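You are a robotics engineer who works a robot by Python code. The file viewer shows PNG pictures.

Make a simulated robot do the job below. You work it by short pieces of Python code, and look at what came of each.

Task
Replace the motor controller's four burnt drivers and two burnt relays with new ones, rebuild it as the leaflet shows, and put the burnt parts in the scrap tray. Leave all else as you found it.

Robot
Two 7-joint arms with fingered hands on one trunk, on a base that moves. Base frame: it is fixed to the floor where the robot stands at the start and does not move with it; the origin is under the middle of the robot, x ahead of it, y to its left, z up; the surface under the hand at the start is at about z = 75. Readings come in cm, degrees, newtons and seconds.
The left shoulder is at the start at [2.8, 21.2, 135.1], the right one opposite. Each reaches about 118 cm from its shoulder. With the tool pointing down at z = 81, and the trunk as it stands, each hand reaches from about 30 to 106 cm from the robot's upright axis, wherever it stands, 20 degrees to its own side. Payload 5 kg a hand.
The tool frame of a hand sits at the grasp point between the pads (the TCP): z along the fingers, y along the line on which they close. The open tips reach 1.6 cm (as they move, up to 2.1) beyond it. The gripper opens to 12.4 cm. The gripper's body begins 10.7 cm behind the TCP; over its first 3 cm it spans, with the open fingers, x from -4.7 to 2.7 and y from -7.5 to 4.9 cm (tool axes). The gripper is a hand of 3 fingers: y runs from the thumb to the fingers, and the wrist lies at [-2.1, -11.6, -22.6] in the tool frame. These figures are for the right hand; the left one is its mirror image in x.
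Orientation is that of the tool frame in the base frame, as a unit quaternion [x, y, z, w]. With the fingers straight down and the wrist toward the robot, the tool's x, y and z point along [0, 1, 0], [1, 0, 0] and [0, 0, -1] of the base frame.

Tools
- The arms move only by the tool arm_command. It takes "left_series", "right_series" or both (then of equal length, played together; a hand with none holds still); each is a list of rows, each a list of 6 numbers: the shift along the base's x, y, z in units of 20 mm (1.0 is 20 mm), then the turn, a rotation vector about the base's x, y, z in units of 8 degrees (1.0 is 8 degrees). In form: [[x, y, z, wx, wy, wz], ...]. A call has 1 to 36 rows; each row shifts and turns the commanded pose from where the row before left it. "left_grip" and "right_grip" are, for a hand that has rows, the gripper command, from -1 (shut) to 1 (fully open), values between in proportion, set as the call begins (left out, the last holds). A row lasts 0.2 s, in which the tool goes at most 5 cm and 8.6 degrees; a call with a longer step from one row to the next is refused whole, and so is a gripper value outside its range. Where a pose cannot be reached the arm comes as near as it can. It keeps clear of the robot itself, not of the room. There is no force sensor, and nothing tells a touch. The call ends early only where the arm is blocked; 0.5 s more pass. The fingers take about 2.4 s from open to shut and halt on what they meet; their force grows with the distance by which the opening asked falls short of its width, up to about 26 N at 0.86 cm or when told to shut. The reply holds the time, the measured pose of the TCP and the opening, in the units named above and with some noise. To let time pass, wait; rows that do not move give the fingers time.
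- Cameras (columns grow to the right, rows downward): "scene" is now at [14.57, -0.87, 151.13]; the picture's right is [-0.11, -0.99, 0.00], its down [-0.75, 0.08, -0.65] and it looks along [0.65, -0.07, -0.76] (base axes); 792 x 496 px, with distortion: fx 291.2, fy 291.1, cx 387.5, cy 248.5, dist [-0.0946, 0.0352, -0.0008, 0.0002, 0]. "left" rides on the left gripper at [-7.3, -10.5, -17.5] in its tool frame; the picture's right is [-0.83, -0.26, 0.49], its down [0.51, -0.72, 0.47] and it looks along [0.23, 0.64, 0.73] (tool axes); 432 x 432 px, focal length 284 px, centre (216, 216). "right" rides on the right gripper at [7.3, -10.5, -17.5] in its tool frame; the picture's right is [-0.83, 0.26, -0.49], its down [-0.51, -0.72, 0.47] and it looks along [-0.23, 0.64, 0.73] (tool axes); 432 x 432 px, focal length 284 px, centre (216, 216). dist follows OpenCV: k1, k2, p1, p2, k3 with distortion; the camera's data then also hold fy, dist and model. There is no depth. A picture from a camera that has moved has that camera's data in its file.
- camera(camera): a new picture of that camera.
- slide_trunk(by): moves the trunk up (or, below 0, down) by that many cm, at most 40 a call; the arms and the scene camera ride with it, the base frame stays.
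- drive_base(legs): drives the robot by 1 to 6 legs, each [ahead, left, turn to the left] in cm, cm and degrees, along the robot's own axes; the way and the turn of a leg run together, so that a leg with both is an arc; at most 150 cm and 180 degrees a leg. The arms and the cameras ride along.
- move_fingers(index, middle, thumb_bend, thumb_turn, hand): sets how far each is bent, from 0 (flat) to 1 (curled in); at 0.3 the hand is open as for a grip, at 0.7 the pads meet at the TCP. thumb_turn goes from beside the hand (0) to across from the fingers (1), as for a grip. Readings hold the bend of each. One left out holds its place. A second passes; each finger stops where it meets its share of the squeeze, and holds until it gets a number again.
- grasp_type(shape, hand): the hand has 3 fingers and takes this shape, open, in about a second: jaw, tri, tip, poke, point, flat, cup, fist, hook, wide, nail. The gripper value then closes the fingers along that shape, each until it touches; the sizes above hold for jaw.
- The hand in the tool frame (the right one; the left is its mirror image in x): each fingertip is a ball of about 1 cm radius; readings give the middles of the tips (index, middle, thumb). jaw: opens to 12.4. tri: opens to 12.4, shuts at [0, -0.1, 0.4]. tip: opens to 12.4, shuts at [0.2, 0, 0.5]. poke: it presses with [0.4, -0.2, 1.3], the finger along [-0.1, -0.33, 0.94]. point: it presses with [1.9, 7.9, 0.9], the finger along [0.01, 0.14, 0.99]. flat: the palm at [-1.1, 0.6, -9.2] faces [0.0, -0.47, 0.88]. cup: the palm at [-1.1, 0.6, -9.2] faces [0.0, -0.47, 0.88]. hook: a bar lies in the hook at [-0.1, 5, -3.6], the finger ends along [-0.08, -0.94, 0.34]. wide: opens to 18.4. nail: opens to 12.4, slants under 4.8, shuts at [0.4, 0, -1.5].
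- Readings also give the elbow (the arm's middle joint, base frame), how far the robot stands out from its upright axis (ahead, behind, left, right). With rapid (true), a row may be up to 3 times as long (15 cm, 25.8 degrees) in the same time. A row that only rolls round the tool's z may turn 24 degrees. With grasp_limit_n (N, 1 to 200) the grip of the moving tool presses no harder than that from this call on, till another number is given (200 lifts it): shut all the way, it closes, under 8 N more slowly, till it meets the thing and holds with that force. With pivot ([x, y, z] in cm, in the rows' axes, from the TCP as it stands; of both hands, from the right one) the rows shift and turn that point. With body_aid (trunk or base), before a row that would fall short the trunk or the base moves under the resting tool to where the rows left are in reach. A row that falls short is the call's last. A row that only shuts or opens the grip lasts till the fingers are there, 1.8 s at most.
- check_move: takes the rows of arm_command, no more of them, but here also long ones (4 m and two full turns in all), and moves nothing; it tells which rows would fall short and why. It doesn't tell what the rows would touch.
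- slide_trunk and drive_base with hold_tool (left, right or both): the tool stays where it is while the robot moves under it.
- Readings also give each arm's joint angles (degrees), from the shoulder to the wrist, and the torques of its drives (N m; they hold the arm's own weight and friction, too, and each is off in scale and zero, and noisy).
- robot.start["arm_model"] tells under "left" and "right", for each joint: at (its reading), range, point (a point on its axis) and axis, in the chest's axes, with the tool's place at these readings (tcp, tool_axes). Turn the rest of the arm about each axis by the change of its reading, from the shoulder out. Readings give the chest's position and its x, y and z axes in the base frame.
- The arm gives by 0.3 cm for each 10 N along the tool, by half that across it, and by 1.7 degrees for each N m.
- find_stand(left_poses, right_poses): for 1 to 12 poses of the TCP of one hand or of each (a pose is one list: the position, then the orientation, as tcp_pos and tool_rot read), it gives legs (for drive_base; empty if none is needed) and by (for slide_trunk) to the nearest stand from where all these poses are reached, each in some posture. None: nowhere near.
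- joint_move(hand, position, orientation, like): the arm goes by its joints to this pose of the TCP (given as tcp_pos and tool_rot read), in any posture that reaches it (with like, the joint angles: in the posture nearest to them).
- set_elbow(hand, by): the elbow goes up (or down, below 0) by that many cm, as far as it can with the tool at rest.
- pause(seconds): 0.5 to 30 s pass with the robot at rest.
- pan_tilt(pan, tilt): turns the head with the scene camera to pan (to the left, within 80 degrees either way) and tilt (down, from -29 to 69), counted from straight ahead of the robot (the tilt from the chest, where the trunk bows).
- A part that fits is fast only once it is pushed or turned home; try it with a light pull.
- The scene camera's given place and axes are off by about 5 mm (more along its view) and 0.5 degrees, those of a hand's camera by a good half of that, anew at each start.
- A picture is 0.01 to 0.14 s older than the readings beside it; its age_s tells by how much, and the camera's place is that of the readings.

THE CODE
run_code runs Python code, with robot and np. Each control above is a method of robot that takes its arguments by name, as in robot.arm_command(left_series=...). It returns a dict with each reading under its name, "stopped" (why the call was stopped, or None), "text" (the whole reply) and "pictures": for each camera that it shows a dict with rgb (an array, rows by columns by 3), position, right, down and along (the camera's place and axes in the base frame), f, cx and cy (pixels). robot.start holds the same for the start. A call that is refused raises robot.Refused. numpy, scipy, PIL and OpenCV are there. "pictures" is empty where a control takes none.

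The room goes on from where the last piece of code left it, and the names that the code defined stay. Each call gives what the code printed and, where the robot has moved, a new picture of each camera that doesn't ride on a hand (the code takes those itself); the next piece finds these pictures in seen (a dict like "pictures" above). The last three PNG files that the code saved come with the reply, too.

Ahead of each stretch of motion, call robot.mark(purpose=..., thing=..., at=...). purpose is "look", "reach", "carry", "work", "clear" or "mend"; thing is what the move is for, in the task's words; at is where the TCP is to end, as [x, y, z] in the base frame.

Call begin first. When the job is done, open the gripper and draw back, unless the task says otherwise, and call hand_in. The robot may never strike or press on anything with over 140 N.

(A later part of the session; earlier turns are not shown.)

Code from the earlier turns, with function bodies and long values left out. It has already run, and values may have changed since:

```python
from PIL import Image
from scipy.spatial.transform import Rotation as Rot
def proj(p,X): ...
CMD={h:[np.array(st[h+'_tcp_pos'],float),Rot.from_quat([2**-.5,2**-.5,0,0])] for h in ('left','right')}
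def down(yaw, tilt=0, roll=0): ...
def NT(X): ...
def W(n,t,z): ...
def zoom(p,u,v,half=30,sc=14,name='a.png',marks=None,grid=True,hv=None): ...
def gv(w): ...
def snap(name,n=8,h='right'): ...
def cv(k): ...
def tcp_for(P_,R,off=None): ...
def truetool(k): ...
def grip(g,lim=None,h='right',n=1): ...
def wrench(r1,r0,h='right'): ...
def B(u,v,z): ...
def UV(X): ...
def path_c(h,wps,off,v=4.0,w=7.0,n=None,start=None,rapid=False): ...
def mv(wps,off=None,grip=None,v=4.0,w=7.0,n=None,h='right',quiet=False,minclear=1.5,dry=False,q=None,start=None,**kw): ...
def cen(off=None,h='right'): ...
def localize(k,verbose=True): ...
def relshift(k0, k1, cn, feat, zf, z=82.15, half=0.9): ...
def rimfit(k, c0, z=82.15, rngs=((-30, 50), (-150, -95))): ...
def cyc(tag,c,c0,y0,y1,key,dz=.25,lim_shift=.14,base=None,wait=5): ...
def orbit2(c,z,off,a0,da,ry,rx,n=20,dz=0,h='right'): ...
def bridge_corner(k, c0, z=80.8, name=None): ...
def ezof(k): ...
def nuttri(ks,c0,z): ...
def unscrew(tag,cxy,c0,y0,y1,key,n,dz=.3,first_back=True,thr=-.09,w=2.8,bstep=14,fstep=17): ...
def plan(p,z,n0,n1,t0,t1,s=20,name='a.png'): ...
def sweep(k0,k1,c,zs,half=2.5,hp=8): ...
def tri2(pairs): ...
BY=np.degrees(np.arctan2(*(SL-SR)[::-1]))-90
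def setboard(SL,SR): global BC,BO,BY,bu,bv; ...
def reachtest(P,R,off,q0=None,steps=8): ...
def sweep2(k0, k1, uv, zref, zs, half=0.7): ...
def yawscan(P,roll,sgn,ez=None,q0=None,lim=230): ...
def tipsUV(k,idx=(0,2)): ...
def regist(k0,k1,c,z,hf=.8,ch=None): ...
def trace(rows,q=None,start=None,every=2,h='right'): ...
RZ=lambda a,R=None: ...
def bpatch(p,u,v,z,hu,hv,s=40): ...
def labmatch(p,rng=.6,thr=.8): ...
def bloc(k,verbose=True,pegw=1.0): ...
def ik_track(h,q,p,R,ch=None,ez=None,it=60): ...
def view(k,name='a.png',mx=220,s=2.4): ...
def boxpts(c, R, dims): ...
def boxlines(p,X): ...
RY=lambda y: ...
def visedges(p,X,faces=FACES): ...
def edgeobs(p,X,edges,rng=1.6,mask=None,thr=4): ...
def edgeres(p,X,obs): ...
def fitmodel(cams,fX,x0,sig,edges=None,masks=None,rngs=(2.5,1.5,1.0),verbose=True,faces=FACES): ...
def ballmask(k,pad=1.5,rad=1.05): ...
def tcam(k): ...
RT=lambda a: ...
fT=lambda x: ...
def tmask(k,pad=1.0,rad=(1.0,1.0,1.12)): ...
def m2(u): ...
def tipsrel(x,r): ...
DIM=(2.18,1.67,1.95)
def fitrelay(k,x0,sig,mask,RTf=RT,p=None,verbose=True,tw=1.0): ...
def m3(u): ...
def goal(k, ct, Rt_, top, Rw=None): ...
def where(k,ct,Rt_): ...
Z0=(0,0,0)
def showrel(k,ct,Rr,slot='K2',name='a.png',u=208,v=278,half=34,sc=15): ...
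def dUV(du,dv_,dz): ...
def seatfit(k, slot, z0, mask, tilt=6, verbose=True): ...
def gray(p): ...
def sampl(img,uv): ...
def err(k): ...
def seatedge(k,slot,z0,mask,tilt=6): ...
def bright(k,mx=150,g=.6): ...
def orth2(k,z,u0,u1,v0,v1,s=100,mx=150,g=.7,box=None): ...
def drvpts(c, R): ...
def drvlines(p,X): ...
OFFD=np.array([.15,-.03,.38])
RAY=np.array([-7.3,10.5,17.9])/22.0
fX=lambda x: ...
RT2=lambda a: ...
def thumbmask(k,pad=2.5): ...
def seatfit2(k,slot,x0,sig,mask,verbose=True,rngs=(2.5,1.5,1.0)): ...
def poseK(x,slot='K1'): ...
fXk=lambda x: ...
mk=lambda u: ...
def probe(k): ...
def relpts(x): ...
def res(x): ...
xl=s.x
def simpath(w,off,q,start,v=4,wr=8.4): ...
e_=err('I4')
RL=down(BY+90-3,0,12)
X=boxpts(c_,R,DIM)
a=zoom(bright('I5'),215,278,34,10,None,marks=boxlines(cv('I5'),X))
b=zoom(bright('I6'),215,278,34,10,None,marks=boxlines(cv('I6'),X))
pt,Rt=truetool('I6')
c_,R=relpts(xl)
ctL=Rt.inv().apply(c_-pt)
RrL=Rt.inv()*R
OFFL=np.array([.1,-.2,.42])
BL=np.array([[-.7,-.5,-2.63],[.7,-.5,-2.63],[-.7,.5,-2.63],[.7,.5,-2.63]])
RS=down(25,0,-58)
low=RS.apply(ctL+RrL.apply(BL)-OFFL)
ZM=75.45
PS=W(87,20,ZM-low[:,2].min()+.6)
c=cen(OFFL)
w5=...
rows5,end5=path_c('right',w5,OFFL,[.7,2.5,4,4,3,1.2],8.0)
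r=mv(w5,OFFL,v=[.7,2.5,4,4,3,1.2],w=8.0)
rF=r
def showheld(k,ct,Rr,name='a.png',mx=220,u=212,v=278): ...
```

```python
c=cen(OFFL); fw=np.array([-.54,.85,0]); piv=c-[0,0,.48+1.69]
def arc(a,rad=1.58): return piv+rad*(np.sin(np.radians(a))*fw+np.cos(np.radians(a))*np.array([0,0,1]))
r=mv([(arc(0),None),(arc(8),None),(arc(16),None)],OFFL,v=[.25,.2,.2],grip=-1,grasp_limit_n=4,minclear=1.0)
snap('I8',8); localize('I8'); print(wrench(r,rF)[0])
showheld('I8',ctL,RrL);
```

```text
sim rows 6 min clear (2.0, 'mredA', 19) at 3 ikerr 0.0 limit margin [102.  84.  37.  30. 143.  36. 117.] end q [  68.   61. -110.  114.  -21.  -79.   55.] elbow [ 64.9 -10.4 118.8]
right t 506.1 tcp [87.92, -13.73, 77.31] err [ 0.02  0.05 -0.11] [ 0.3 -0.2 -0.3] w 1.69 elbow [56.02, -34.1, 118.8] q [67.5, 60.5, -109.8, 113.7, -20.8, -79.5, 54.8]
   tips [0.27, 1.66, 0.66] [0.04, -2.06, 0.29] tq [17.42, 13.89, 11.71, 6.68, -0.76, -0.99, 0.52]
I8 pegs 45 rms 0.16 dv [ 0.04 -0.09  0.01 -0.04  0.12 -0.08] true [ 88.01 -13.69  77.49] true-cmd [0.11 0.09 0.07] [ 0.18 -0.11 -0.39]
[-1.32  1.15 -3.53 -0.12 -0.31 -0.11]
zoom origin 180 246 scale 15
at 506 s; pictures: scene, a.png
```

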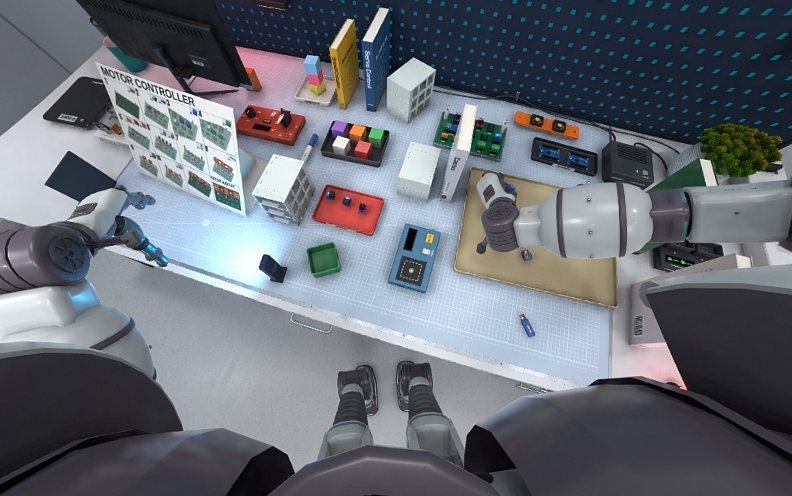

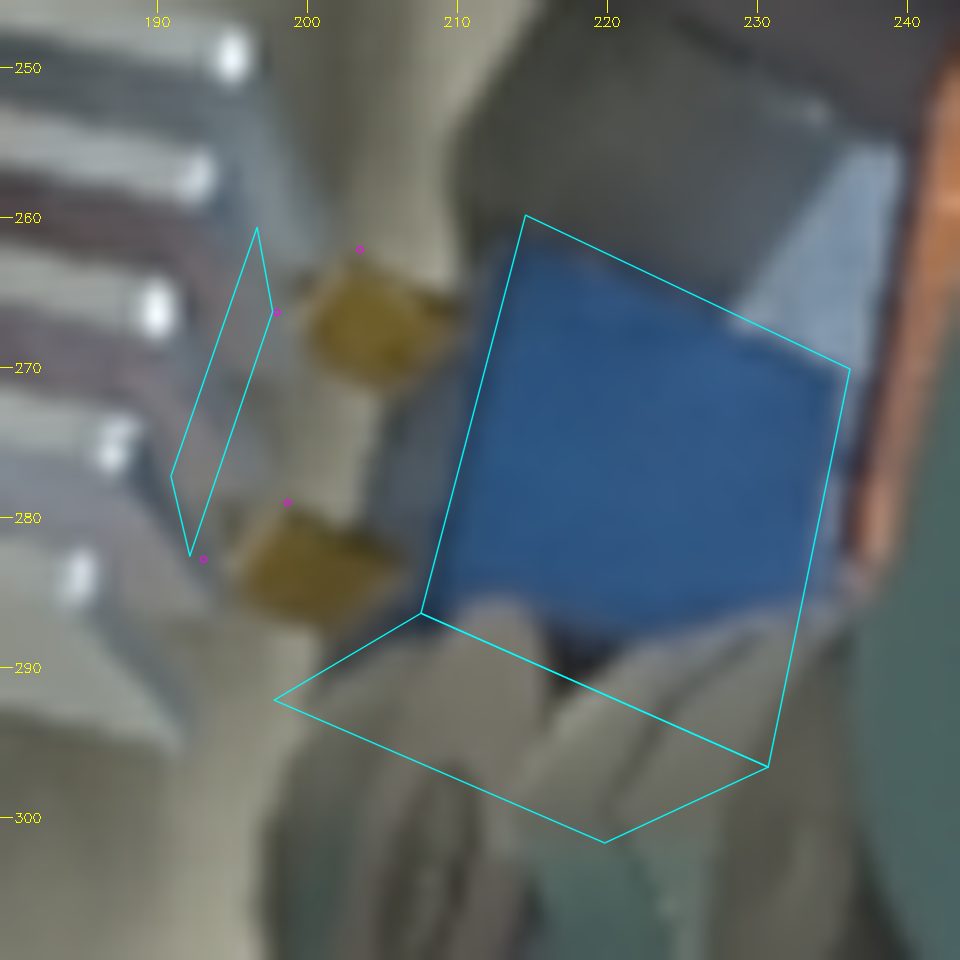

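```python
r=mv([(arc(25),None),(arc(33,1.6),None)],OFFL,v=.18,minclear=1.0)
snap('I9',8); localize('I9'); print(wrench(r,rF)[0])
pt,Rt=truetool('I9'); pc=np.array([.1,-.2,.42]); ax=RrL.apply([1,0,0])
def pivoted(a): Q=Rot.from_rotvec(ax*np.radians(a)); return pc+Q.apply(ctL-pc),Q*RrL
ct9,Rr9=pivoted(31); print((Rt*Rr9).apply([0,0,1]).round(2),(pt+Rt.apply(ct9)).round(2))
showheld('I9',ct9,Rr9);
```

```text
sim rows 4 min clear (1.8, 'mredA', 19) at 2 ikerr 0.0 limit margin [102.  83.  37.  30. 143.  35. 117.] end q [  67.   60. -110.  114.  -21.  -80.   55.] elbow [ 64.9 -10.2 118.5]
right t 507.2 tcp [87.66, -13.35, 77.31] err [-0.    0.06  0.07] [ 0.3 -0.2 -0.3] w 1.63 elbow [56.55, -34.08, 118.36] q [67.1, 60.2, -109.7, 113.9, -21.0, -80.0, 54.8]
   tips [0.33, 1.53, 0.48] [0.0, -1.88, 0.34] tq [18.66, 14.68, 12.65, 6.96, -1.16, -1.39, 0.34]
I9 pegs 46 rms 0.15 dv [ 0.17 -0.06  0.   -0.05  0.1   0.03] true [ 87.73 -13.31  77.38] true-cmd [0.07 0.1  0.14] [ 0.17 -0.12 -0.34]
[-1.79  0.54 -0.22 -0.06 -0.18  0.01]
[0.03 0.01 1.  ] [ 87.98 -13.92  78.25]
zoom origin 180 246 scale 15
at 507 s; pictures: scene, a.png
```

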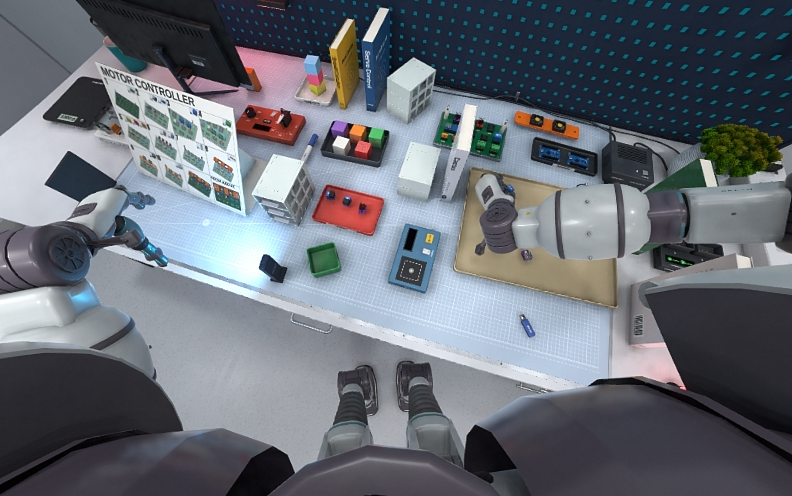

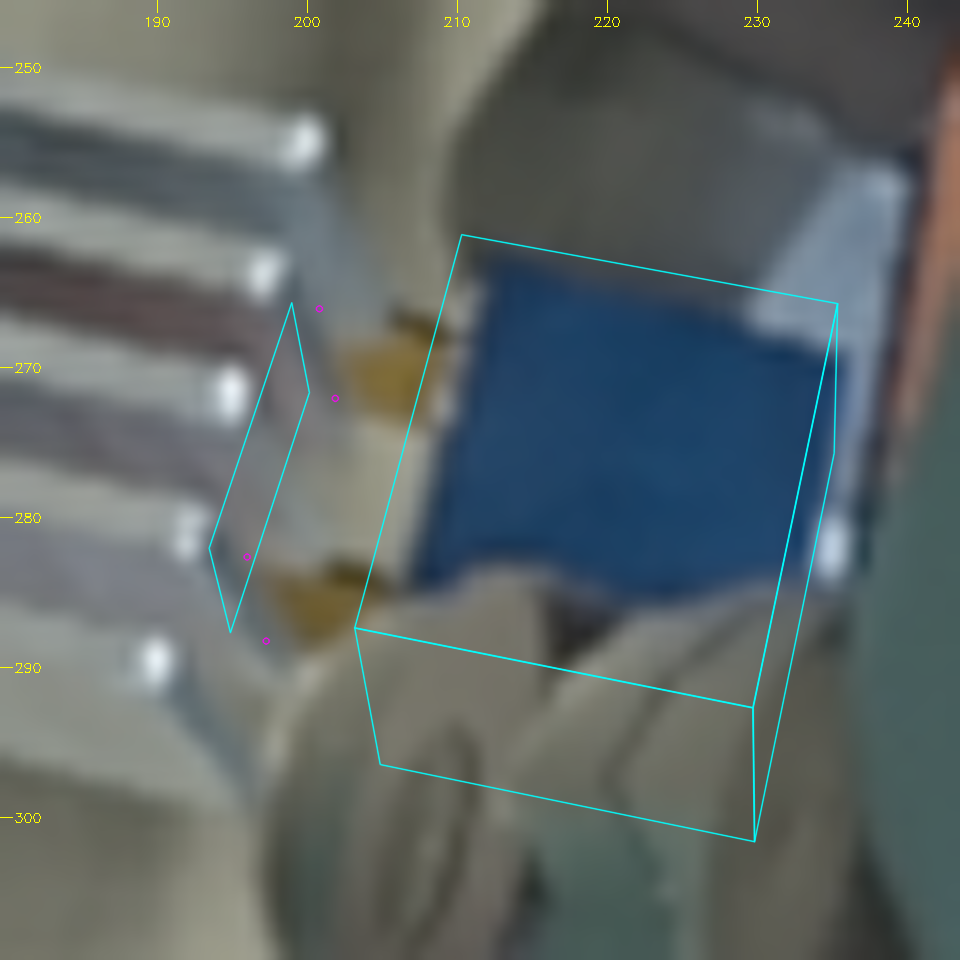

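```python
r=mv([(cen(OFFL)+fw*.2+[0,0,-.06],None)],OFFL,n=2,minclear=1.0)
snap('J0',8); localize('J0'); print(wrench(r,rF)[0])
showheld('J0',ct9,Rr9);
```

```text
sim rows 2 min clear (1.6, 'mredA', 20) at 1 ikerr 0.0 limit margin [103.  83.  37.  30. 143.  35. 117.] end q [  67.   60. -110.  114.  -21.  -80.   55.] elbow [ 64.9 -10.1 118.4]
right t 507.6 tcp [87.65, -13.2, 77.22] err [0.09 0.04 0.04] [ 0.3 -0.2 -0.3] w 1.59 elbow [56.14, -34.08, 118.15] q [67.0, 60.1, -109.7, 113.9, -21.0, -80.2, 54.9]
   tips [0.33, 1.53, 0.48] [0.0, -1.88, 0.34] tq [19.21, 14.31, 12.13, 7.68, -1.23, -1.36, 0.38]
J0 pegs 46 rms 0.14 dv [ 0.09 -0.07  0.05  0.04 -0.01 -0.01] true [ 87.69 -13.24  77.28] true-cmd [ 0.13 -0.01  0.09] [ 0.14 -0.18 -0.33]
[-2.91  1.11  0.81  0.02 -0.22  0.09]
zoom origin 180 246 scale 15
at 508 s; pictures: scene, a.png
```

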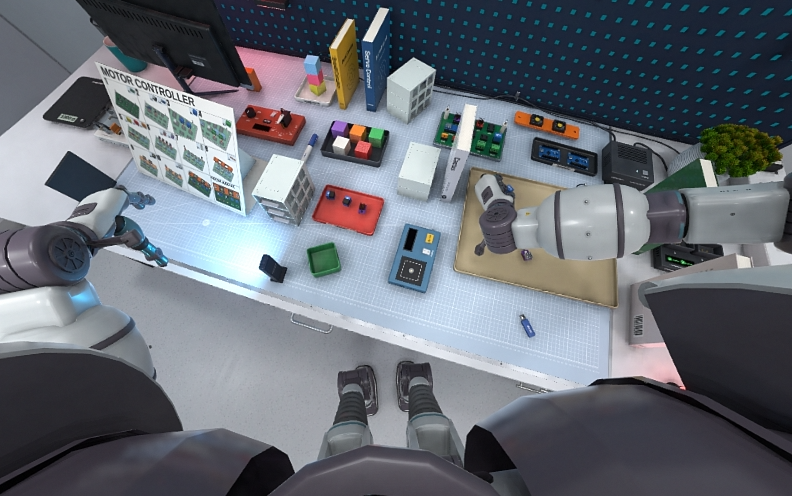

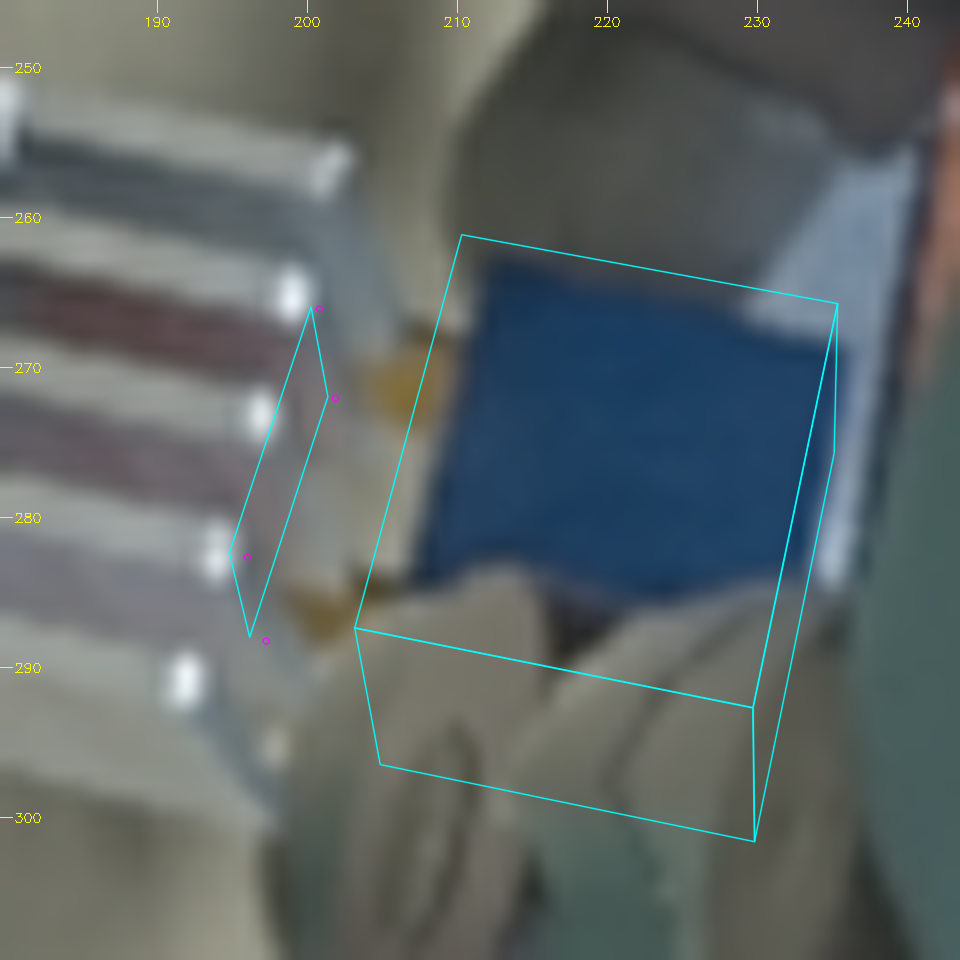

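```python
r=grip(gv(4.4),26)
snap('J1',4); localize('J1'); showheld('J1',ct9,Rr9);
pt,Rt=truetool('J1'); pk=pt+Rt.apply(ct9); print(pk.round(2),NT(pk))
c=cen(OFFL); RK2=down(-66,0,20); hov=np.r_[pk[:2],77.3]-4.2*RK2.apply(RAY)
w6=[(c+[0,0,2.6],None),(c+[0,0,5.5],down(10,0,-35)),(hov+[0,0,1.5],down(-35,0,0)),(hov,RK2)]
rows6,end6=path_c('right',w6,OFFL,[1.0,3,3,3],8.4); trace(rows6,every=2);
```

```text
grip 509.2 4.24 [[0.06, 3.23, 0.52], [-1.24, -0.42, -5.86], [0.02, -3.29, 0.3]] [87.65, -13.22, 77.21] None
J1 pegs 41 rms 0.14 dv [ 0.04 -0.02  0.03  0.04 -0.01 -0.01] true [ 87.65 -13.2   77.23] true-cmd [0.09 0.04 0.05] [ 0.15 -0.15 -0.34]
zoom origin 180 246 scale 15
[ 87.9  -13.82  78.1 ] [86.6 20.6 78.1]
0 [86.  21.  77.7] 25 q [  67   61 -110  114  -21  -80   54] elbow [ 64.8 -10.3 118.6] (2.0, 'mredA', 20) 0.0
2 [86.  21.  79.5] 25 q [  69   62 -109  117  -20  -80   53] elbow [ 64.7 -11.  119.5] (3.5, 'mredA', 20) 0.0
4 [86.1 20.9 81.6] 18 q [  71   65 -105  120   -8  -77   56] elbow [ 64.1 -12.7 121.8] (6.1, 'mredA', 20) 0.0
6 [86.2 20.9 82.8] 8 q [  73   68 -100  121    5  -73   62] elbow [ 63.4 -14.2 123.7] (7.4, 'book', 17) 0.0
8 [86.  21.1 82.9] -4 q [ 71  69 -97 120  11 -74  74] elbow [ 63.  -14.5 123.7] (5.8, 'book', 14) 0.0
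10 [85.7 21.6 82.9] -17 q [ 70  69 -94 120  16 -74  86] elbow [ 62.6 -15.  123.7] (3.4, 'book', 14) 0.0
12 [85.4 21.9 82.9] -30 q [ 68  70 -91 120  20 -73  99] elbow [ 61.9 -15.7 123.8] (2.4, 'book', 14) 0.0
14 [85.3 21.9 82.8] -43 q [ 65  71 -89 120  20 -73 114] elbow [ 61.1 -16.2 123.5] (3.1, 'book', 14) 0.0
16 [85.3 21.8 82. ] -57 q [ 62  70 -87 121  16 -76 132] elbow [ 60.7 -16.2 122.4] (3.8, 'book', 14) 0.0
18 [85.2 21.7 81.3] -66 q [ 59  70 -86 121  14 -79 144] elbow [ 60.5 -15.9 121.2] (4.3, 'book', 14) 0.0
at 509 s; pictures: scene, a.png
```

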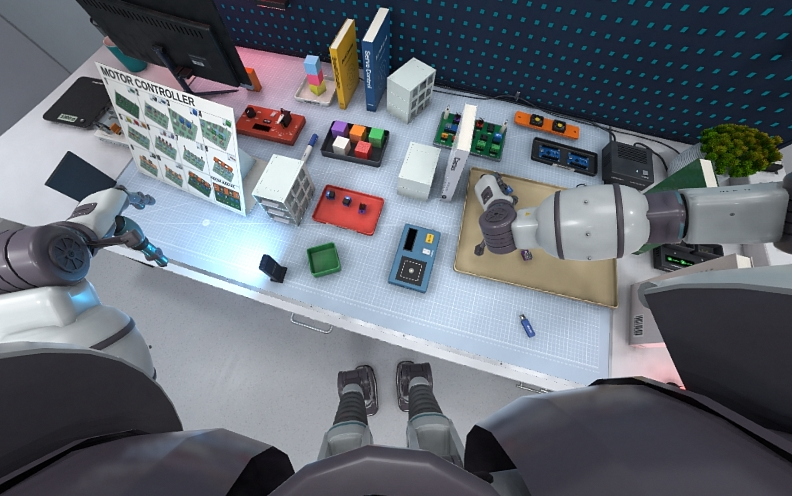

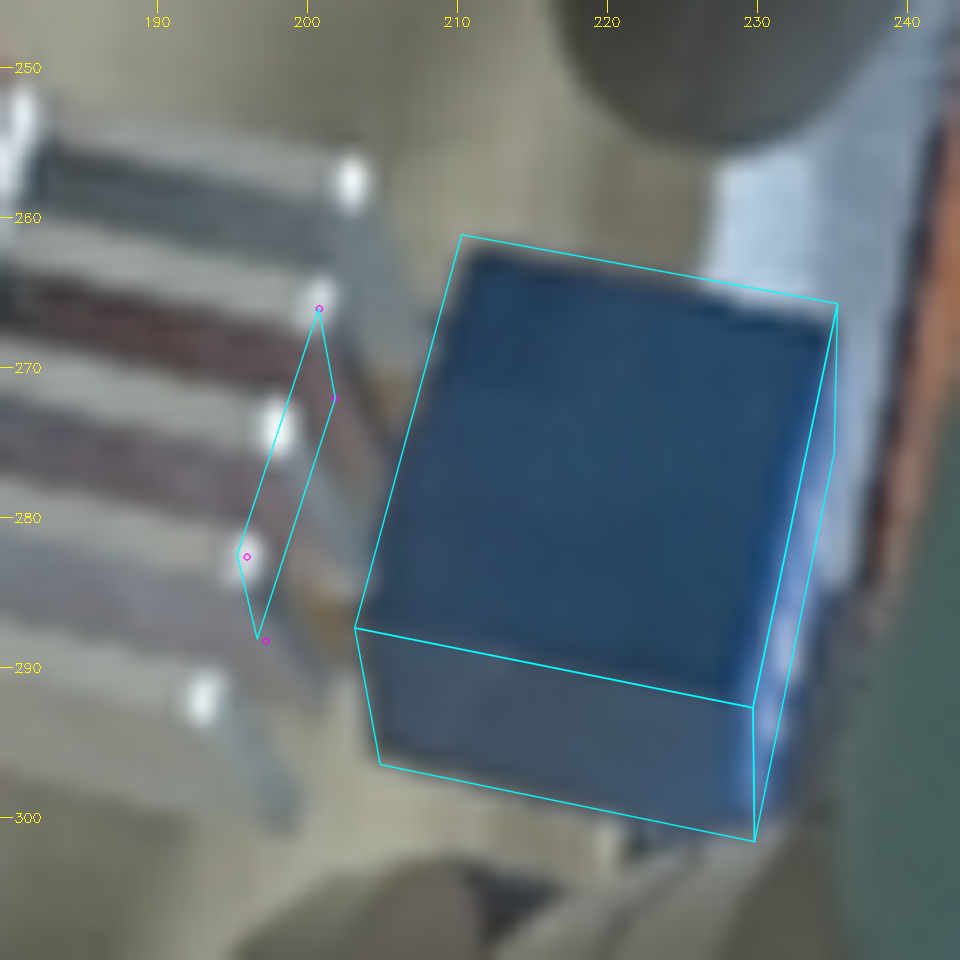

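```python
fX=lambda x: boxpts(x[:3],RY(x[3]),x[4:7])
xj=fitmodel([cv('J1')],fX,[*pk,-61,2.18,1.67,1.9],[.3,.3,.5,10,.03,.03,.2])
w6=[(c+[0,0,2.6],None),(c+[0,0,5.5],down(12,0,-30)),(hov+[0,0,1.5],down(-28,0,8)),(hov,RK2)]
robot.mark(purpose='reach',thing='new relay for K1',at=tcp_for(np.r_[pk[:2],77.3],RK2,OFFD).round(1).tolist())
r=mv(w6,OFFL,v=[1.0,3,3,3],w=8.4)
snap('J2',8); localize('J2')
xk=fitmodel([cv('J2'),cv('J1')],fX,xj,[.3,.3,.5,10,.1,.1,.2],masks=[thumbmask('J2'),None],rngs=(3.5,2,1.2))
xk2=fitmodel([cv('J2')],fX,xk,[.3,.3,.001,10,.1,.1,.2],masks=[thumbmask('J2')])
zoom(bright('J2',220,.8),215,275,32,15,'a.png',marks=boxlines(cv('J2'),fX(xk2)));
```

```text
fit [ 87.88 -13.89  78.12 -62.68   2.12   1.73   1.97] sd [0.22 0.17 0.03 0.65 0.03 0.05 0.03] n [143] rms px 0.24
sim rows 19 min clear (2.0, 'mredA', 20) at 0 ikerr 0.01 limit margin [ 96.  72.  37.  23. 143.  35.  27.] end q [ 61.  70. -89. 121.  14. -78. 145.] elbow [ 60.8 -15.8 121.7]
right t 513.4 tcp [87.16, -12.05, 81.32] err [ 0.09  0.16 -0.03] [ 0.5  0.2 -0.4] w 4.29 elbow [50.24, -37.5, 121.69] q [60.7, 69.4, -88.1, 120.6, 14.5, -78.5, 144.8]
   tips [0.06, 3.23, 0.52] [0.02, -3.29, 0.3] tq [18.43, 18.2, 14.47, 6.09, -1.1, -1.04, 0.36]
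J2 pegs 26 rms 0.25 dv [-0.01  0.15 -0.04  0.09  0.09 -0.03] true [ 87.11 -11.97  81.39] true-cmd [0.04 0.24 0.04] [ 0.55  0.27 -0.4 ]
fit [ 87.73 -13.76  78.31 -64.21   2.14   1.62   2.13] sd [0.01 0.01 0.01 0.34 0.01 0.02 0.01] n [72, 124] rms px 0.37
fit [ 87.63 -13.49  78.31 -65.66   2.13   1.63   1.87] sd [0.   0.   0.   0.26 0.01 0.01 0.02] n [123] rms px 0.14
zoom origin 183 243 scale 15
at 513 s; pictures: scene, a.png
```

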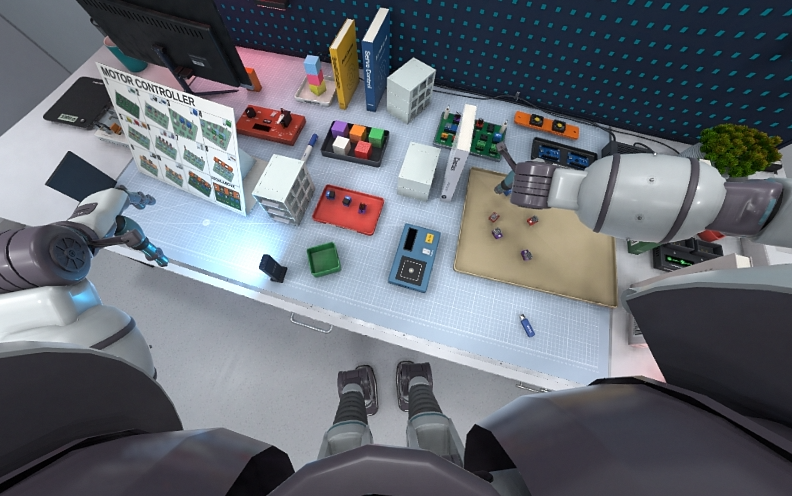

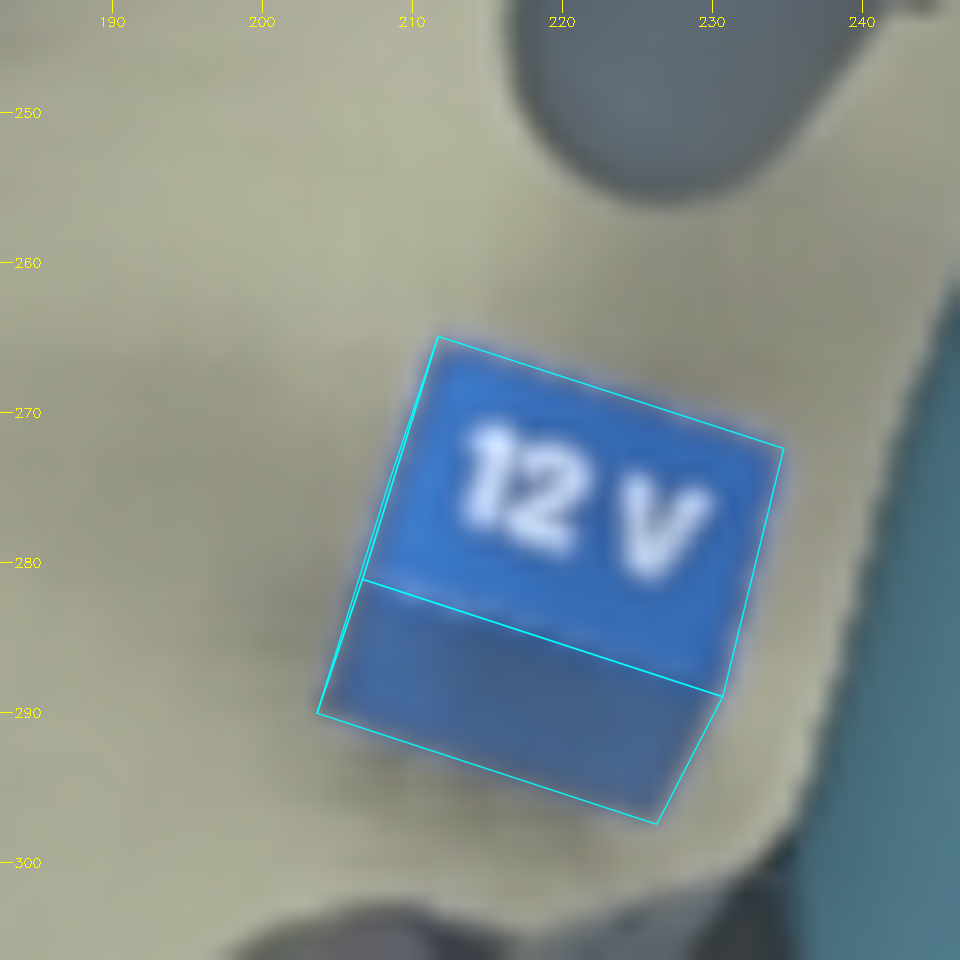

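```python
ZT=78.12
xk2=fitmodel([cv('J2')],fX,[87.67,-13.59,ZT,-65.7,2.14,1.63,1.88],[.3,.3,.001,10,.1,.1,.2],masks=[thumbmask('J2')])
e_=err('J2'); RBp=down(xk2[3]-6+.4,0,22); P_=np.r_[xk2[:2],0]+RY(xk2[3]).apply([.45,-.05,0])-e_
r=mv([(P_+[0,0,79.6],RBp),(P_+[0,0,77.38],RBp)],OFFD,v=[1.0,.9],grip=gv(3.0))
snap('J3',8); localize('J3'); p3=cv('J3')
xb3=fitmodel([p3],fX,xk2,[1,1,.001,10,.05,.05,.05],masks=[thumbmask('J3')])
pt,Rt=truetool('J3'); print([ (RY(xb3[3]).inv().apply(pt+Rt.apply(t_)-xb3[:3])).round(2) for t_ in r['right_fingertips']])
zoom(bright('J3',220,.8),212,278,32,15,'a.png',marks=boxlines(p3,fX(xb3)));
```

```text
fit [ 87.66 -13.59  78.12 -65.7    2.15   1.64   1.88] sd [0.   0.   0.   0.26 0.01 0.01 0.02] n [123] rms px 0.14
sim rows 7 min clear (4.1, 'mredA', 20) at 6 ikerr 0.01 limit margin [110.  77.  58.  24. 150.  36.  21.] end q [ 58.  68. -89. 116.  11. -78. 151.] elbow [ 60.7 -15.2 120. ]
right t 515.2 tcp [86.89, -13.94, 77.62] err [-0.04  0.14 -0.02] [ 0.2  0.2 -0.5] w 3.26 elbow [50.7, -37.11, 120.0] q [58.2, 67.7, -89.3, 116.5, 11.6, -78.1, 151.8]
   tips [0.24, 2.44, 0.53] [0.04, -2.59, 0.26] tq [17.39, 19.93, 14.53, 6.49, -1.24, -1.18, 0.34]
J3 pegs 5 rms 0.18 dv [-0.03  0.02 -0.04  0.03  0.09 -0.01] true [ 86.98 -13.94  77.67] true-cmd [0.05 0.14 0.03] [ 0.28  0.24 -0.47]
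fit [ 87.69 -13.71  78.12 -64.84   2.16   1.68   1.86] sd [0.   0.   0.   0.26 0.01 0.01 0.02] n [120] rms px 0.29
[array([ 0.62,  2.38, -0.87]), array([ 4.  , -0.85,  4.32]), array([ 0.29, -2.65, -0.66])]
zoom origin 180 246 scale 15
at 515 s; pictures: scene, a.png
```

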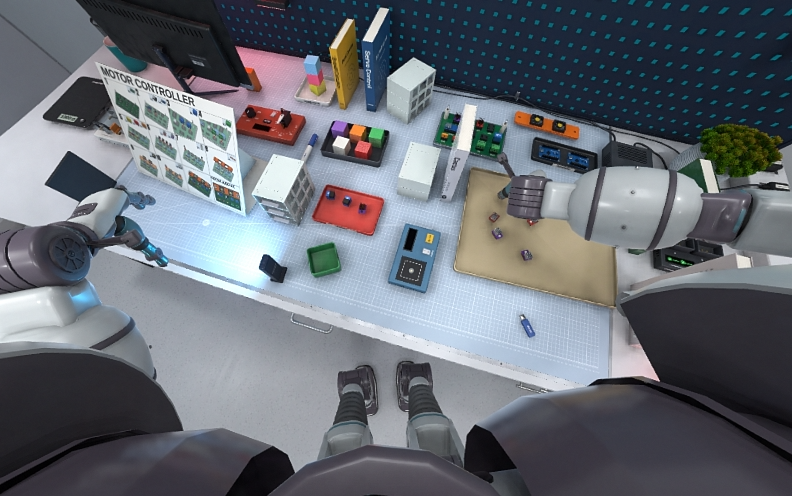

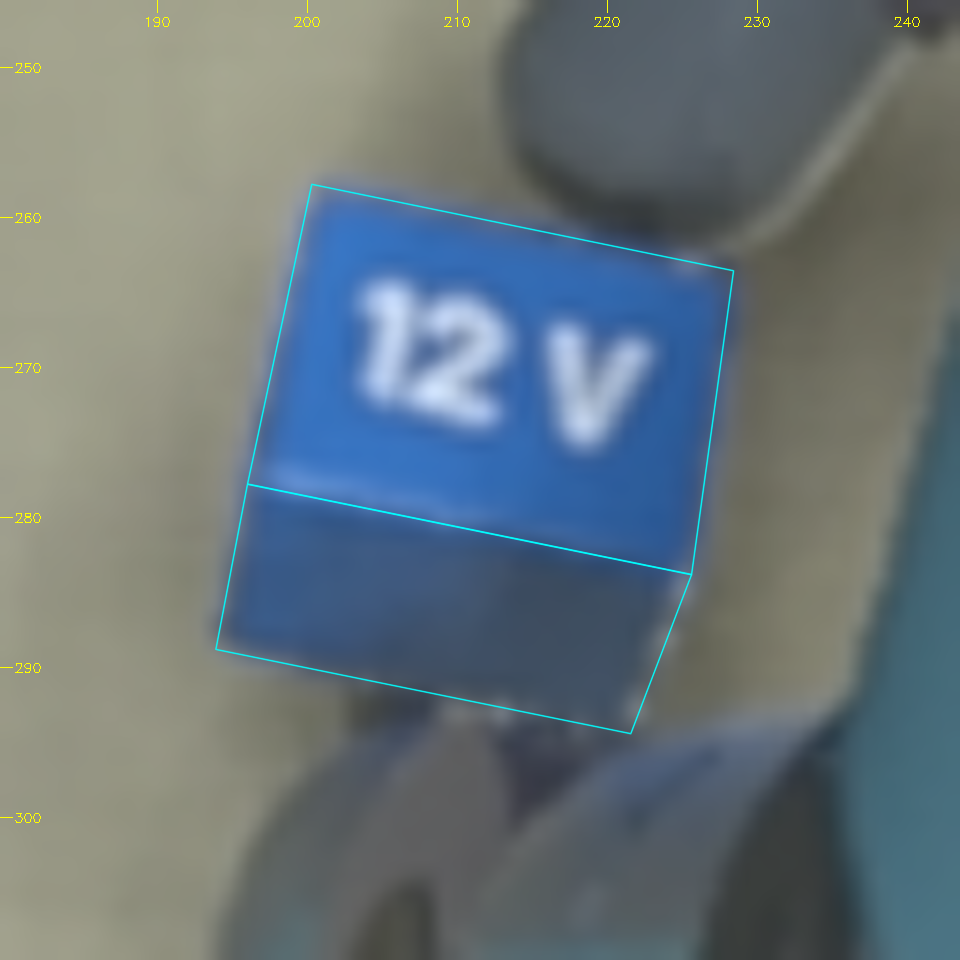

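```python
DIM=(2.16,1.68,1.87)
pt,Rt=truetool('J3'); ct3=Rt.inv().apply(xb3[:3]-pt); Rr3=Rt.inv()*RY(xb3[3]); print(ct3.round(2))
xref=fitrelay('J3',[*ct3,0,0,0],[1,1,.001,5,5,5],thumbmask('J3'),RT2,tw=.5)
r=grip(-1,9)
snap('J4',6)
x4=fitrelay('J4',xref,[1,1,.001,5,5,5],thumbmask('J4'),RT2,tw=.5)
def tipsrel2(x,r): return [RT2(x[3:6]).inv().apply(np.array(r['right_fingertips'][i])-x[:3]).round(2) for i in (0,2)]
print(tipsrel2(x4,r))
def showtool(k,x,name='a.png',mx=220):
    pT=tcam(k); pg=dict(pT); pg['rgb']=(255*np.clip(pT['rgbf']/mx,0,1)**.8).astype(np.uint8)
    return zoom(pg,212,278,32,15,name,marks=boxlines(pT,boxpts(x[:3],RT2(x[3:6]),DIM)))
showtool('J4',x4)
c=cen(OFFD); RK=down(BY-6,0,22)
w3=[(c+[0,0,3.5],None),(W(94,23,85),down(-50,0,22)),(B(4.9,-5.2,83),RK),(B(4.7,-4.72,80.4),RK)]
mv(w3,OFFD,v=[2,4,3.5,1.2],dry=True);
```

```text
[ 0.86 -0.   -0.14]
J3 fit [ 0.82  0.02 -0.14 -0.07  2.04  0.16] sd [0.   0.   0.   0.27 0.2  0.24] n 142 edge rms 0.35 tex 0.25
grip 516.5 1.31 [[0.32, 1.51, 0.5], [-1.28, -0.38, -6.01], [-0.04, -1.73, 0.24]] [86.86, -13.95, 77.58] None
J4 fit [ 0.84 -0.05 -0.14 -0.8   1.79  0.25] sd [0.   0.   0.   0.35 0.21 0.25] n 116 edge rms 0.32 tex 0.28
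[array([ 0.47,  1.52, -0.76]), array([ 0.48, -1.75, -0.68])]
zoom origin 180 246 scale 15
sim rows 12 min clear (2.9, 'book', 14) at 11 ikerr 0.01 limit margin [ 96.  74.  57.  23. 132.  36.  21.] end q [ 73.  61. -90.  90.  30. -35. 100.] elbow [ 66.7  -9.6 121.6]
at 517 s; pictures: scene, a.png
```

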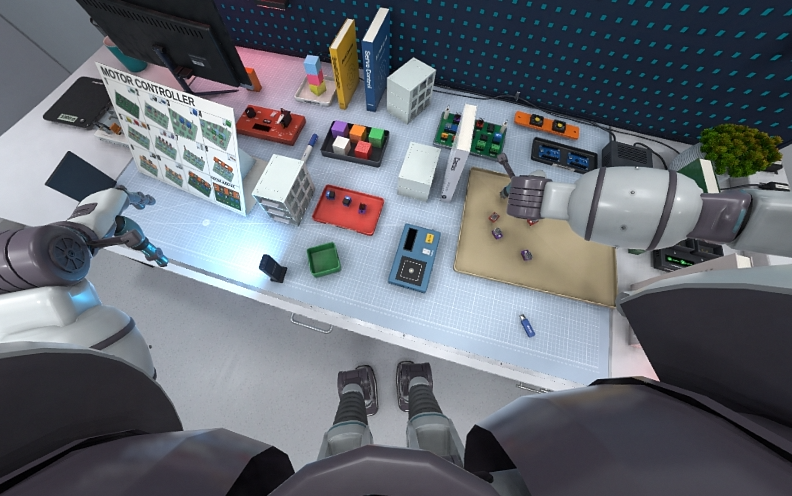

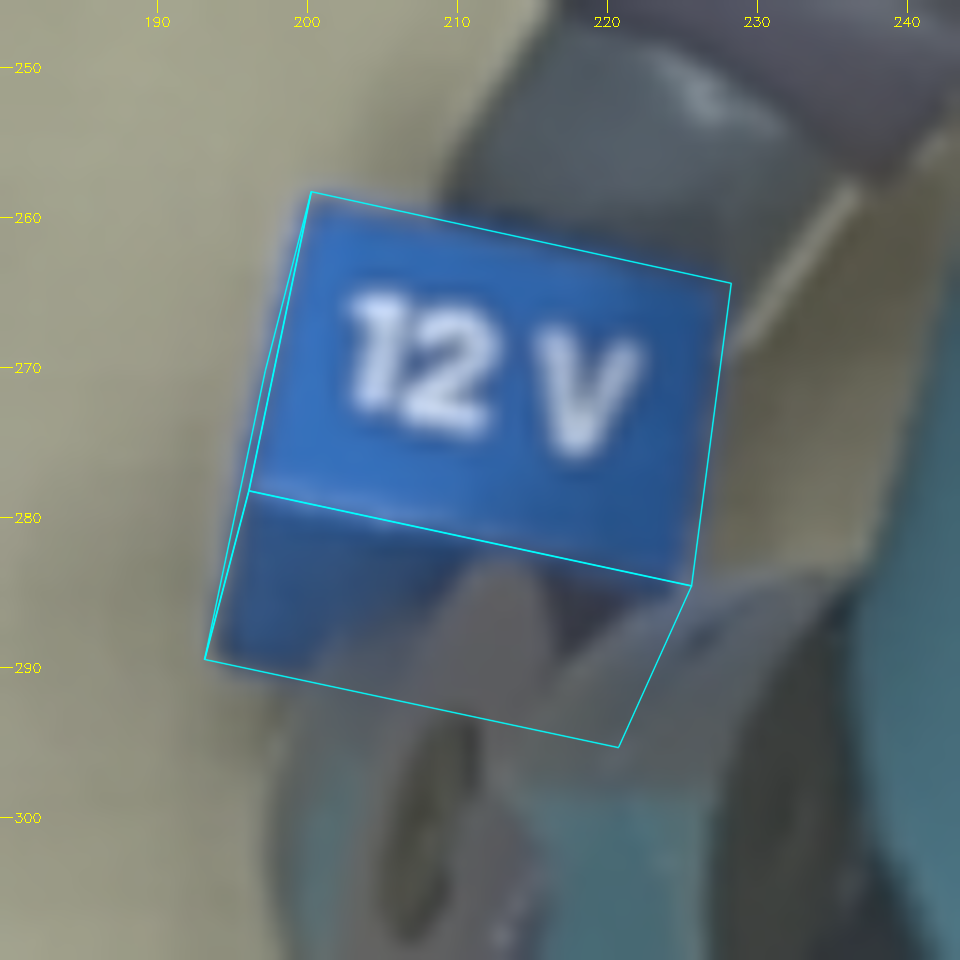

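```python
robot.mark(purpose='carry',thing='new relay to socket K1',at=tcp_for(B(4.7,-4.72,79.0),RK,OFFD).round(1).tolist())
w3[-1]=(B(4.75,-4.6,80.1),RK)
r=mv(w3,OFFD,v=[2,4,3.5,1.0]); rF=r
snap('J5',8); bloc('J5')
x5=fitrelay('J5',x4,[1,1,.001,5,5,5],thumbmask('J5'),RT2,tw=.5); print(tipsrel2(x5,r))
def inhand(x): return ct3+(x[:3]-xref[:3]),RT2(x[3:6]-xref[3:6])
def tipsat(k,ct,Rr):
    pt,Rt=truetool(k); print('   blade tips middle at',UV(pt+Rt.apply(ct+Rr.apply([0,0,-2.6]))).round(2))
ct,Rr=inhand(x5); where('J5',ct,Rr); tipsat('J5',ct,Rr); showrel('J5',ct,Rr,'K1',u=210,v=280);
```

```text
sim rows 13 min clear (2.9, 'book', 14) at 12 ikerr 0.0 limit margin [ 96.  74.  57.  23. 132.  36.  21.] end q [ 72.  61. -90.  90.  30. -34. 100.] elbow [ 66.7  -9.5 121.4]
right t 519.6 tcp [107.83, -12.16, 80.36] err [ 0.03  0.12 -0.04] [ 0.4  0.3 -0.3] w 1.16 elbow [58.43, -34.22, 121.46] q [72.2, 60.6, -89.9, 89.9, 30.6, -34.8, 99.5]
   tips [0.32, 1.51, 0.5] [-0.01, -1.68, 0.3] tq [28.17, 16.22, 18.68, 2.55, -0.58, 0.1, 0.31]
J5 labels 9 rms px 0.05 tcp uv [ 4.97 -4.67 80.43] true-cmd uvz [-0.07 -0.07  0.03] rot [ 0.34  0.4  -0.12]
J5 fit [ 0.85 -0.05 -0.14 -1.17  2.86  0.9 ] sd [0.   0.   0.   0.4  0.21 0.26] n 108 edge rms 0.41 tex 0.28
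[array([ 0.5 ,  1.52, -0.75]), array([ 0.44, -1.69, -0.73])]
   part at uvz [ 4.19 -4.65 80.89] rot about u,v,z [-1.2  1.1  1.6]
   blade tips middle at [ 4.14 -4.71 78.29]
zoom origin 176 246 scale 15
at 520 s; pictures: scene, a.png
```

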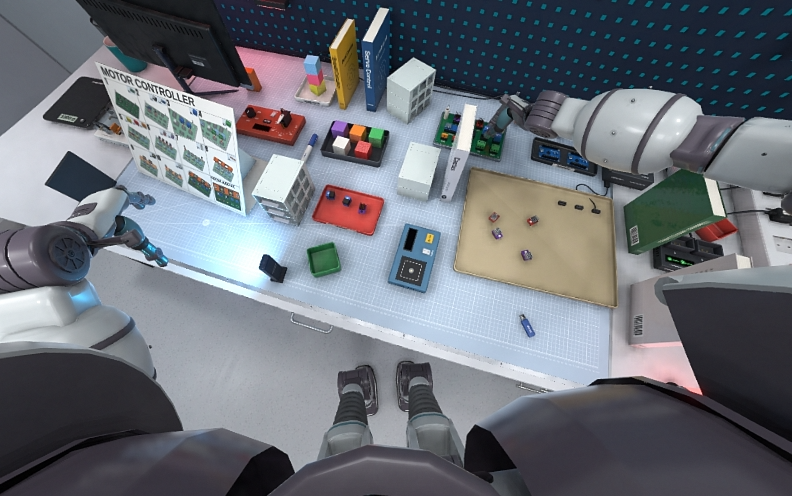

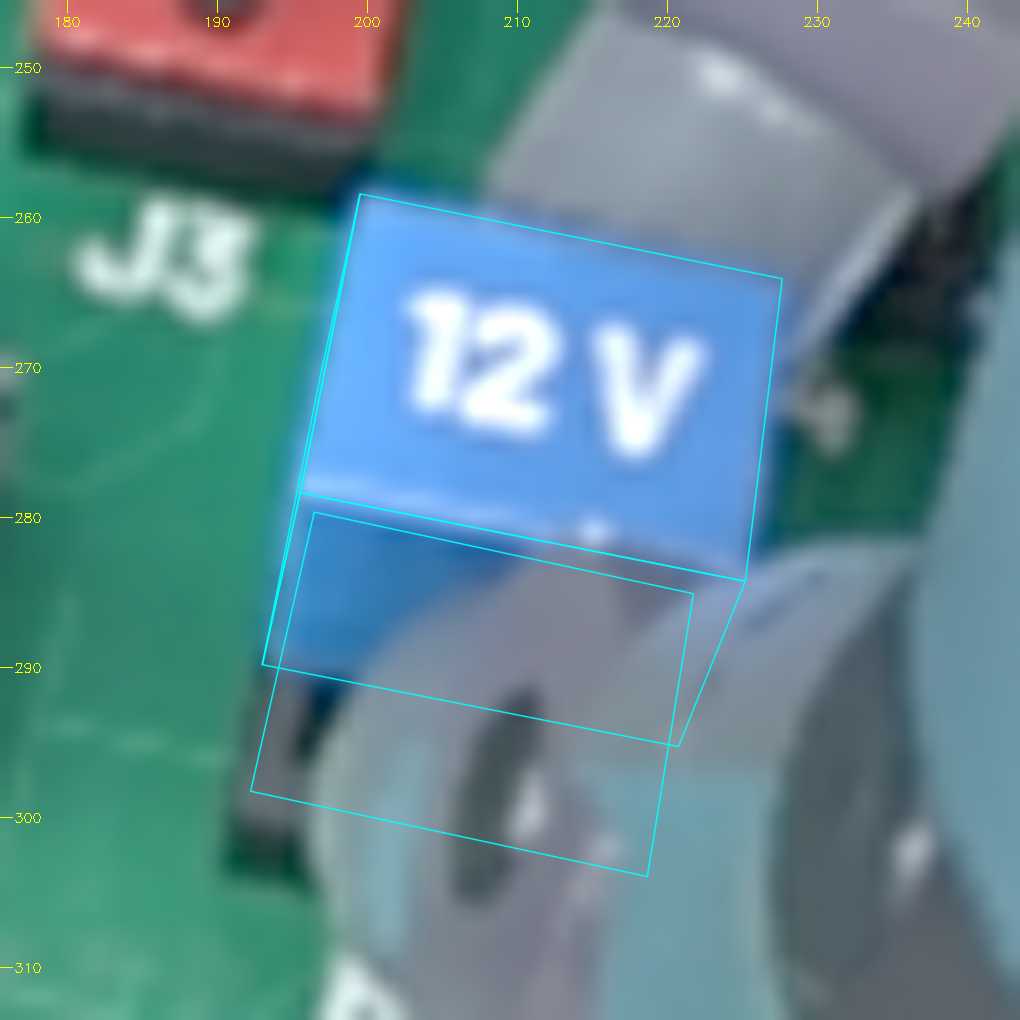

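```python
KS=(4.24,-4.70)
pg_,Rg=goal('J5',ct,Rr,B(*KS,80.15))
r=mv([(pg_,Rg)],Z0,n=3,minclear=1.0); rF=r
snap('J6',8); bloc('J6')
x6=fitrelay('J6',x5,[1,1,.001,5,5,5],thumbmask('J6'),RT2,tw=.5)
ct,Rr=inhand(x6); where('J6',ct,Rr); tipsat('J6',ct,Rr); showrel('J6',ct,Rr,'K1',u=210,v=280);
```

```text
sim rows 3 min clear (2.1, 'book', 14) at 2 ikerr 0.01 limit margin [ 98.  83.  57.  54. 135.  78.  69.] end q [ 71.  60. -89.  90.  26. -37. 103.] elbow [ 66.6  -9.3 120.6]
right t 520.5 tcp [107.69, -12.08, 79.67] err [-0.03  0.23  0.  ] [ 0.2  0.2 -0. ] w 1.16 elbow [58.06, -34.03, 120.79] q [70.6, 60.1, -88.7, 90.2, 26.4, -37.0, 102.8]
   tips [0.32, 1.51, 0.5] [-0.01, -1.68, 0.3] tq [27.07, 15.7, 19.12, 2.81, -0.71, 0.01, 0.39]
J6 labels 9 rms px 0.03 tcp uv [ 5.03 -4.72 79.74] true-cmd uvz [-0.06 -0.06  0.07] rot [0.42 0.4  0.04]
J6 fit [ 0.85 -0.05 -0.14 -1.45  2.86  0.59] sd [0.   0.   0.   0.41 0.19 0.26] n 111 edge rms 0.38 tex 0.28
   part at uvz [ 4.25 -4.69 80.19] rot about u,v,z [-0.3  0.1 -0.2]
   blade tips middle at [ 4.24 -4.71 77.59]
zoom origin 176 246 scale 15
at 521 s; pictures: scene, a.png
```

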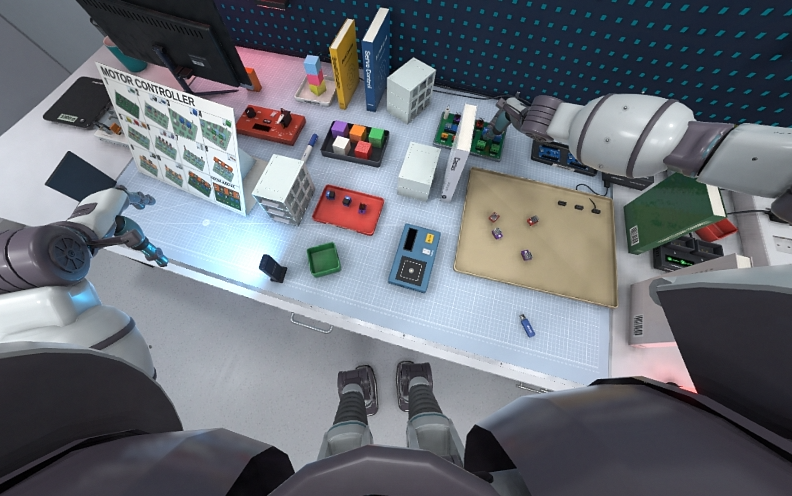

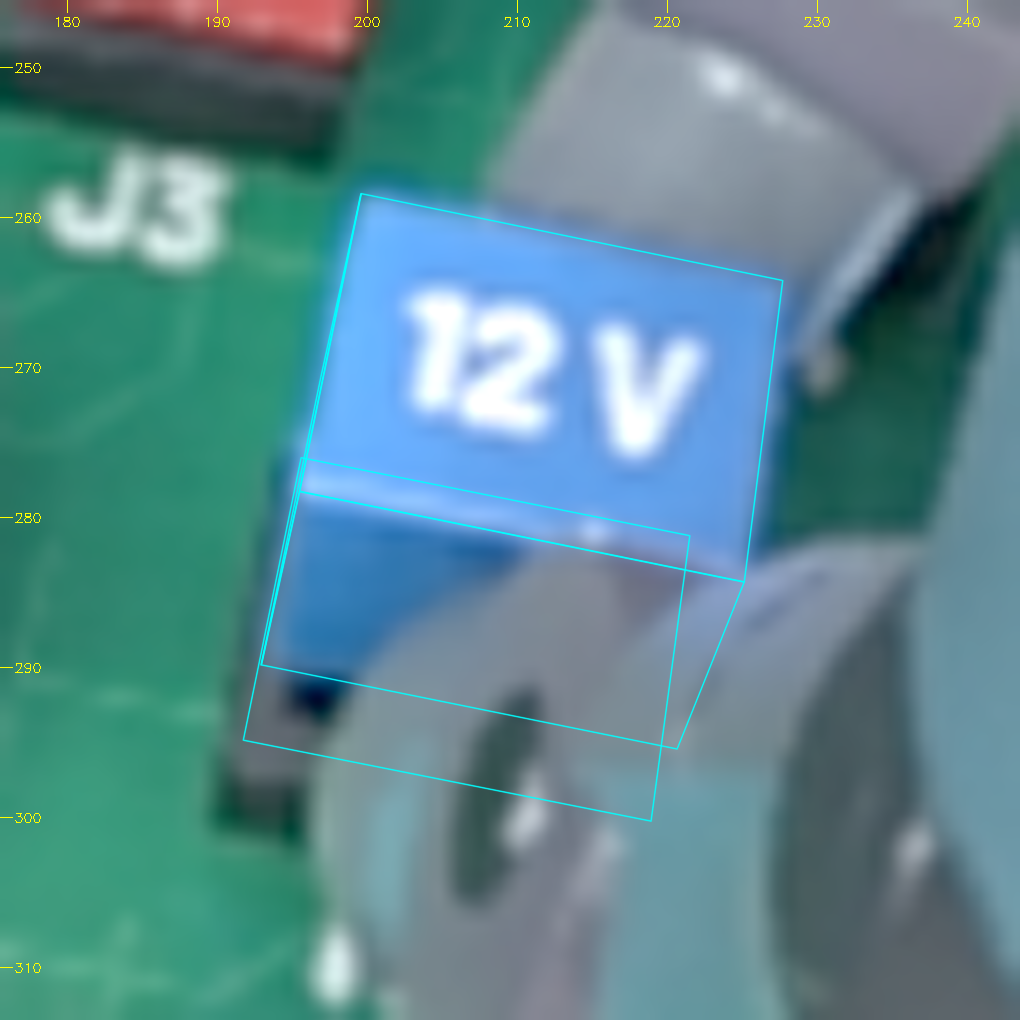

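```python
robot.mark(purpose='work',thing='plug the new relay into socket K1',at=(CMD['right'][0]-[0,0,.9]).round(1).tolist())
r=mv([(CMD['right'][0]+dUV(0,.02,-.55),None)],Z0,n=4,minclear=1.0)
snap('J7',8); bloc('J7'); print(wrench(r,rF)[0])
x7=fitrelay('J7',x6,[1,1,.001,5,5,5],thumbmask('J7'),RT2,tw=.5)
ct,Rr=inhand(x7); where('J7',ct,Rr); tipsat('J7',ct,Rr); showrel('J7',ct,Rr,'K1',u=210,v=280);
```

```text
sim rows 4 min clear (2.1, 'book', 14) at 0 ikerr 0.0 limit margin [100.  83.  58.  54. 138.  78.  69.] end q [ 70.  60. -89.  90.  25. -36. 103.] elbow [ 66.6  -9.1 120.3]
right t 521.6 tcp [107.7, -12.12, 79.28] err [-0.04  0.19  0.16] [ 0.2  0.2 -0. ] w 1.16 elbow [58.07, -33.76, 120.24] q [70.2, 59.8, -88.6, 89.8, 26.0, -36.7, 103.0]
   tips [0.32, 1.51, 0.5] [-0.01, -1.68, 0.3] tq [25.48, 15.88, 16.87, 1.97, -0.43, -0.14, 0.26]
J7 labels 9 rms px 0.07 tcp uv [ 5.03 -4.72 79.34] true-cmd uvz [-0.06 -0.09  0.22] rot [ 0.38  0.35 -0.01]
[ 0.86 -1.22 -3.25  0.36  0.33  0.35]
J7 fit [ 0.8  -0.   -0.14 -0.94  4.53  0.64] sd [0.   0.   0.   0.37 0.22 0.27] n 94 edge rms 0.36 tex 0.24
   part at uvz [ 4.3  -4.66 79.77] rot about u,v,z [ 0.3  1.7 -0.1]
   blade tips middle at [ 4.22 -4.65 77.18]
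zoom origin 176 246 scale 15
at 522 s; pictures: scene, a.png
```

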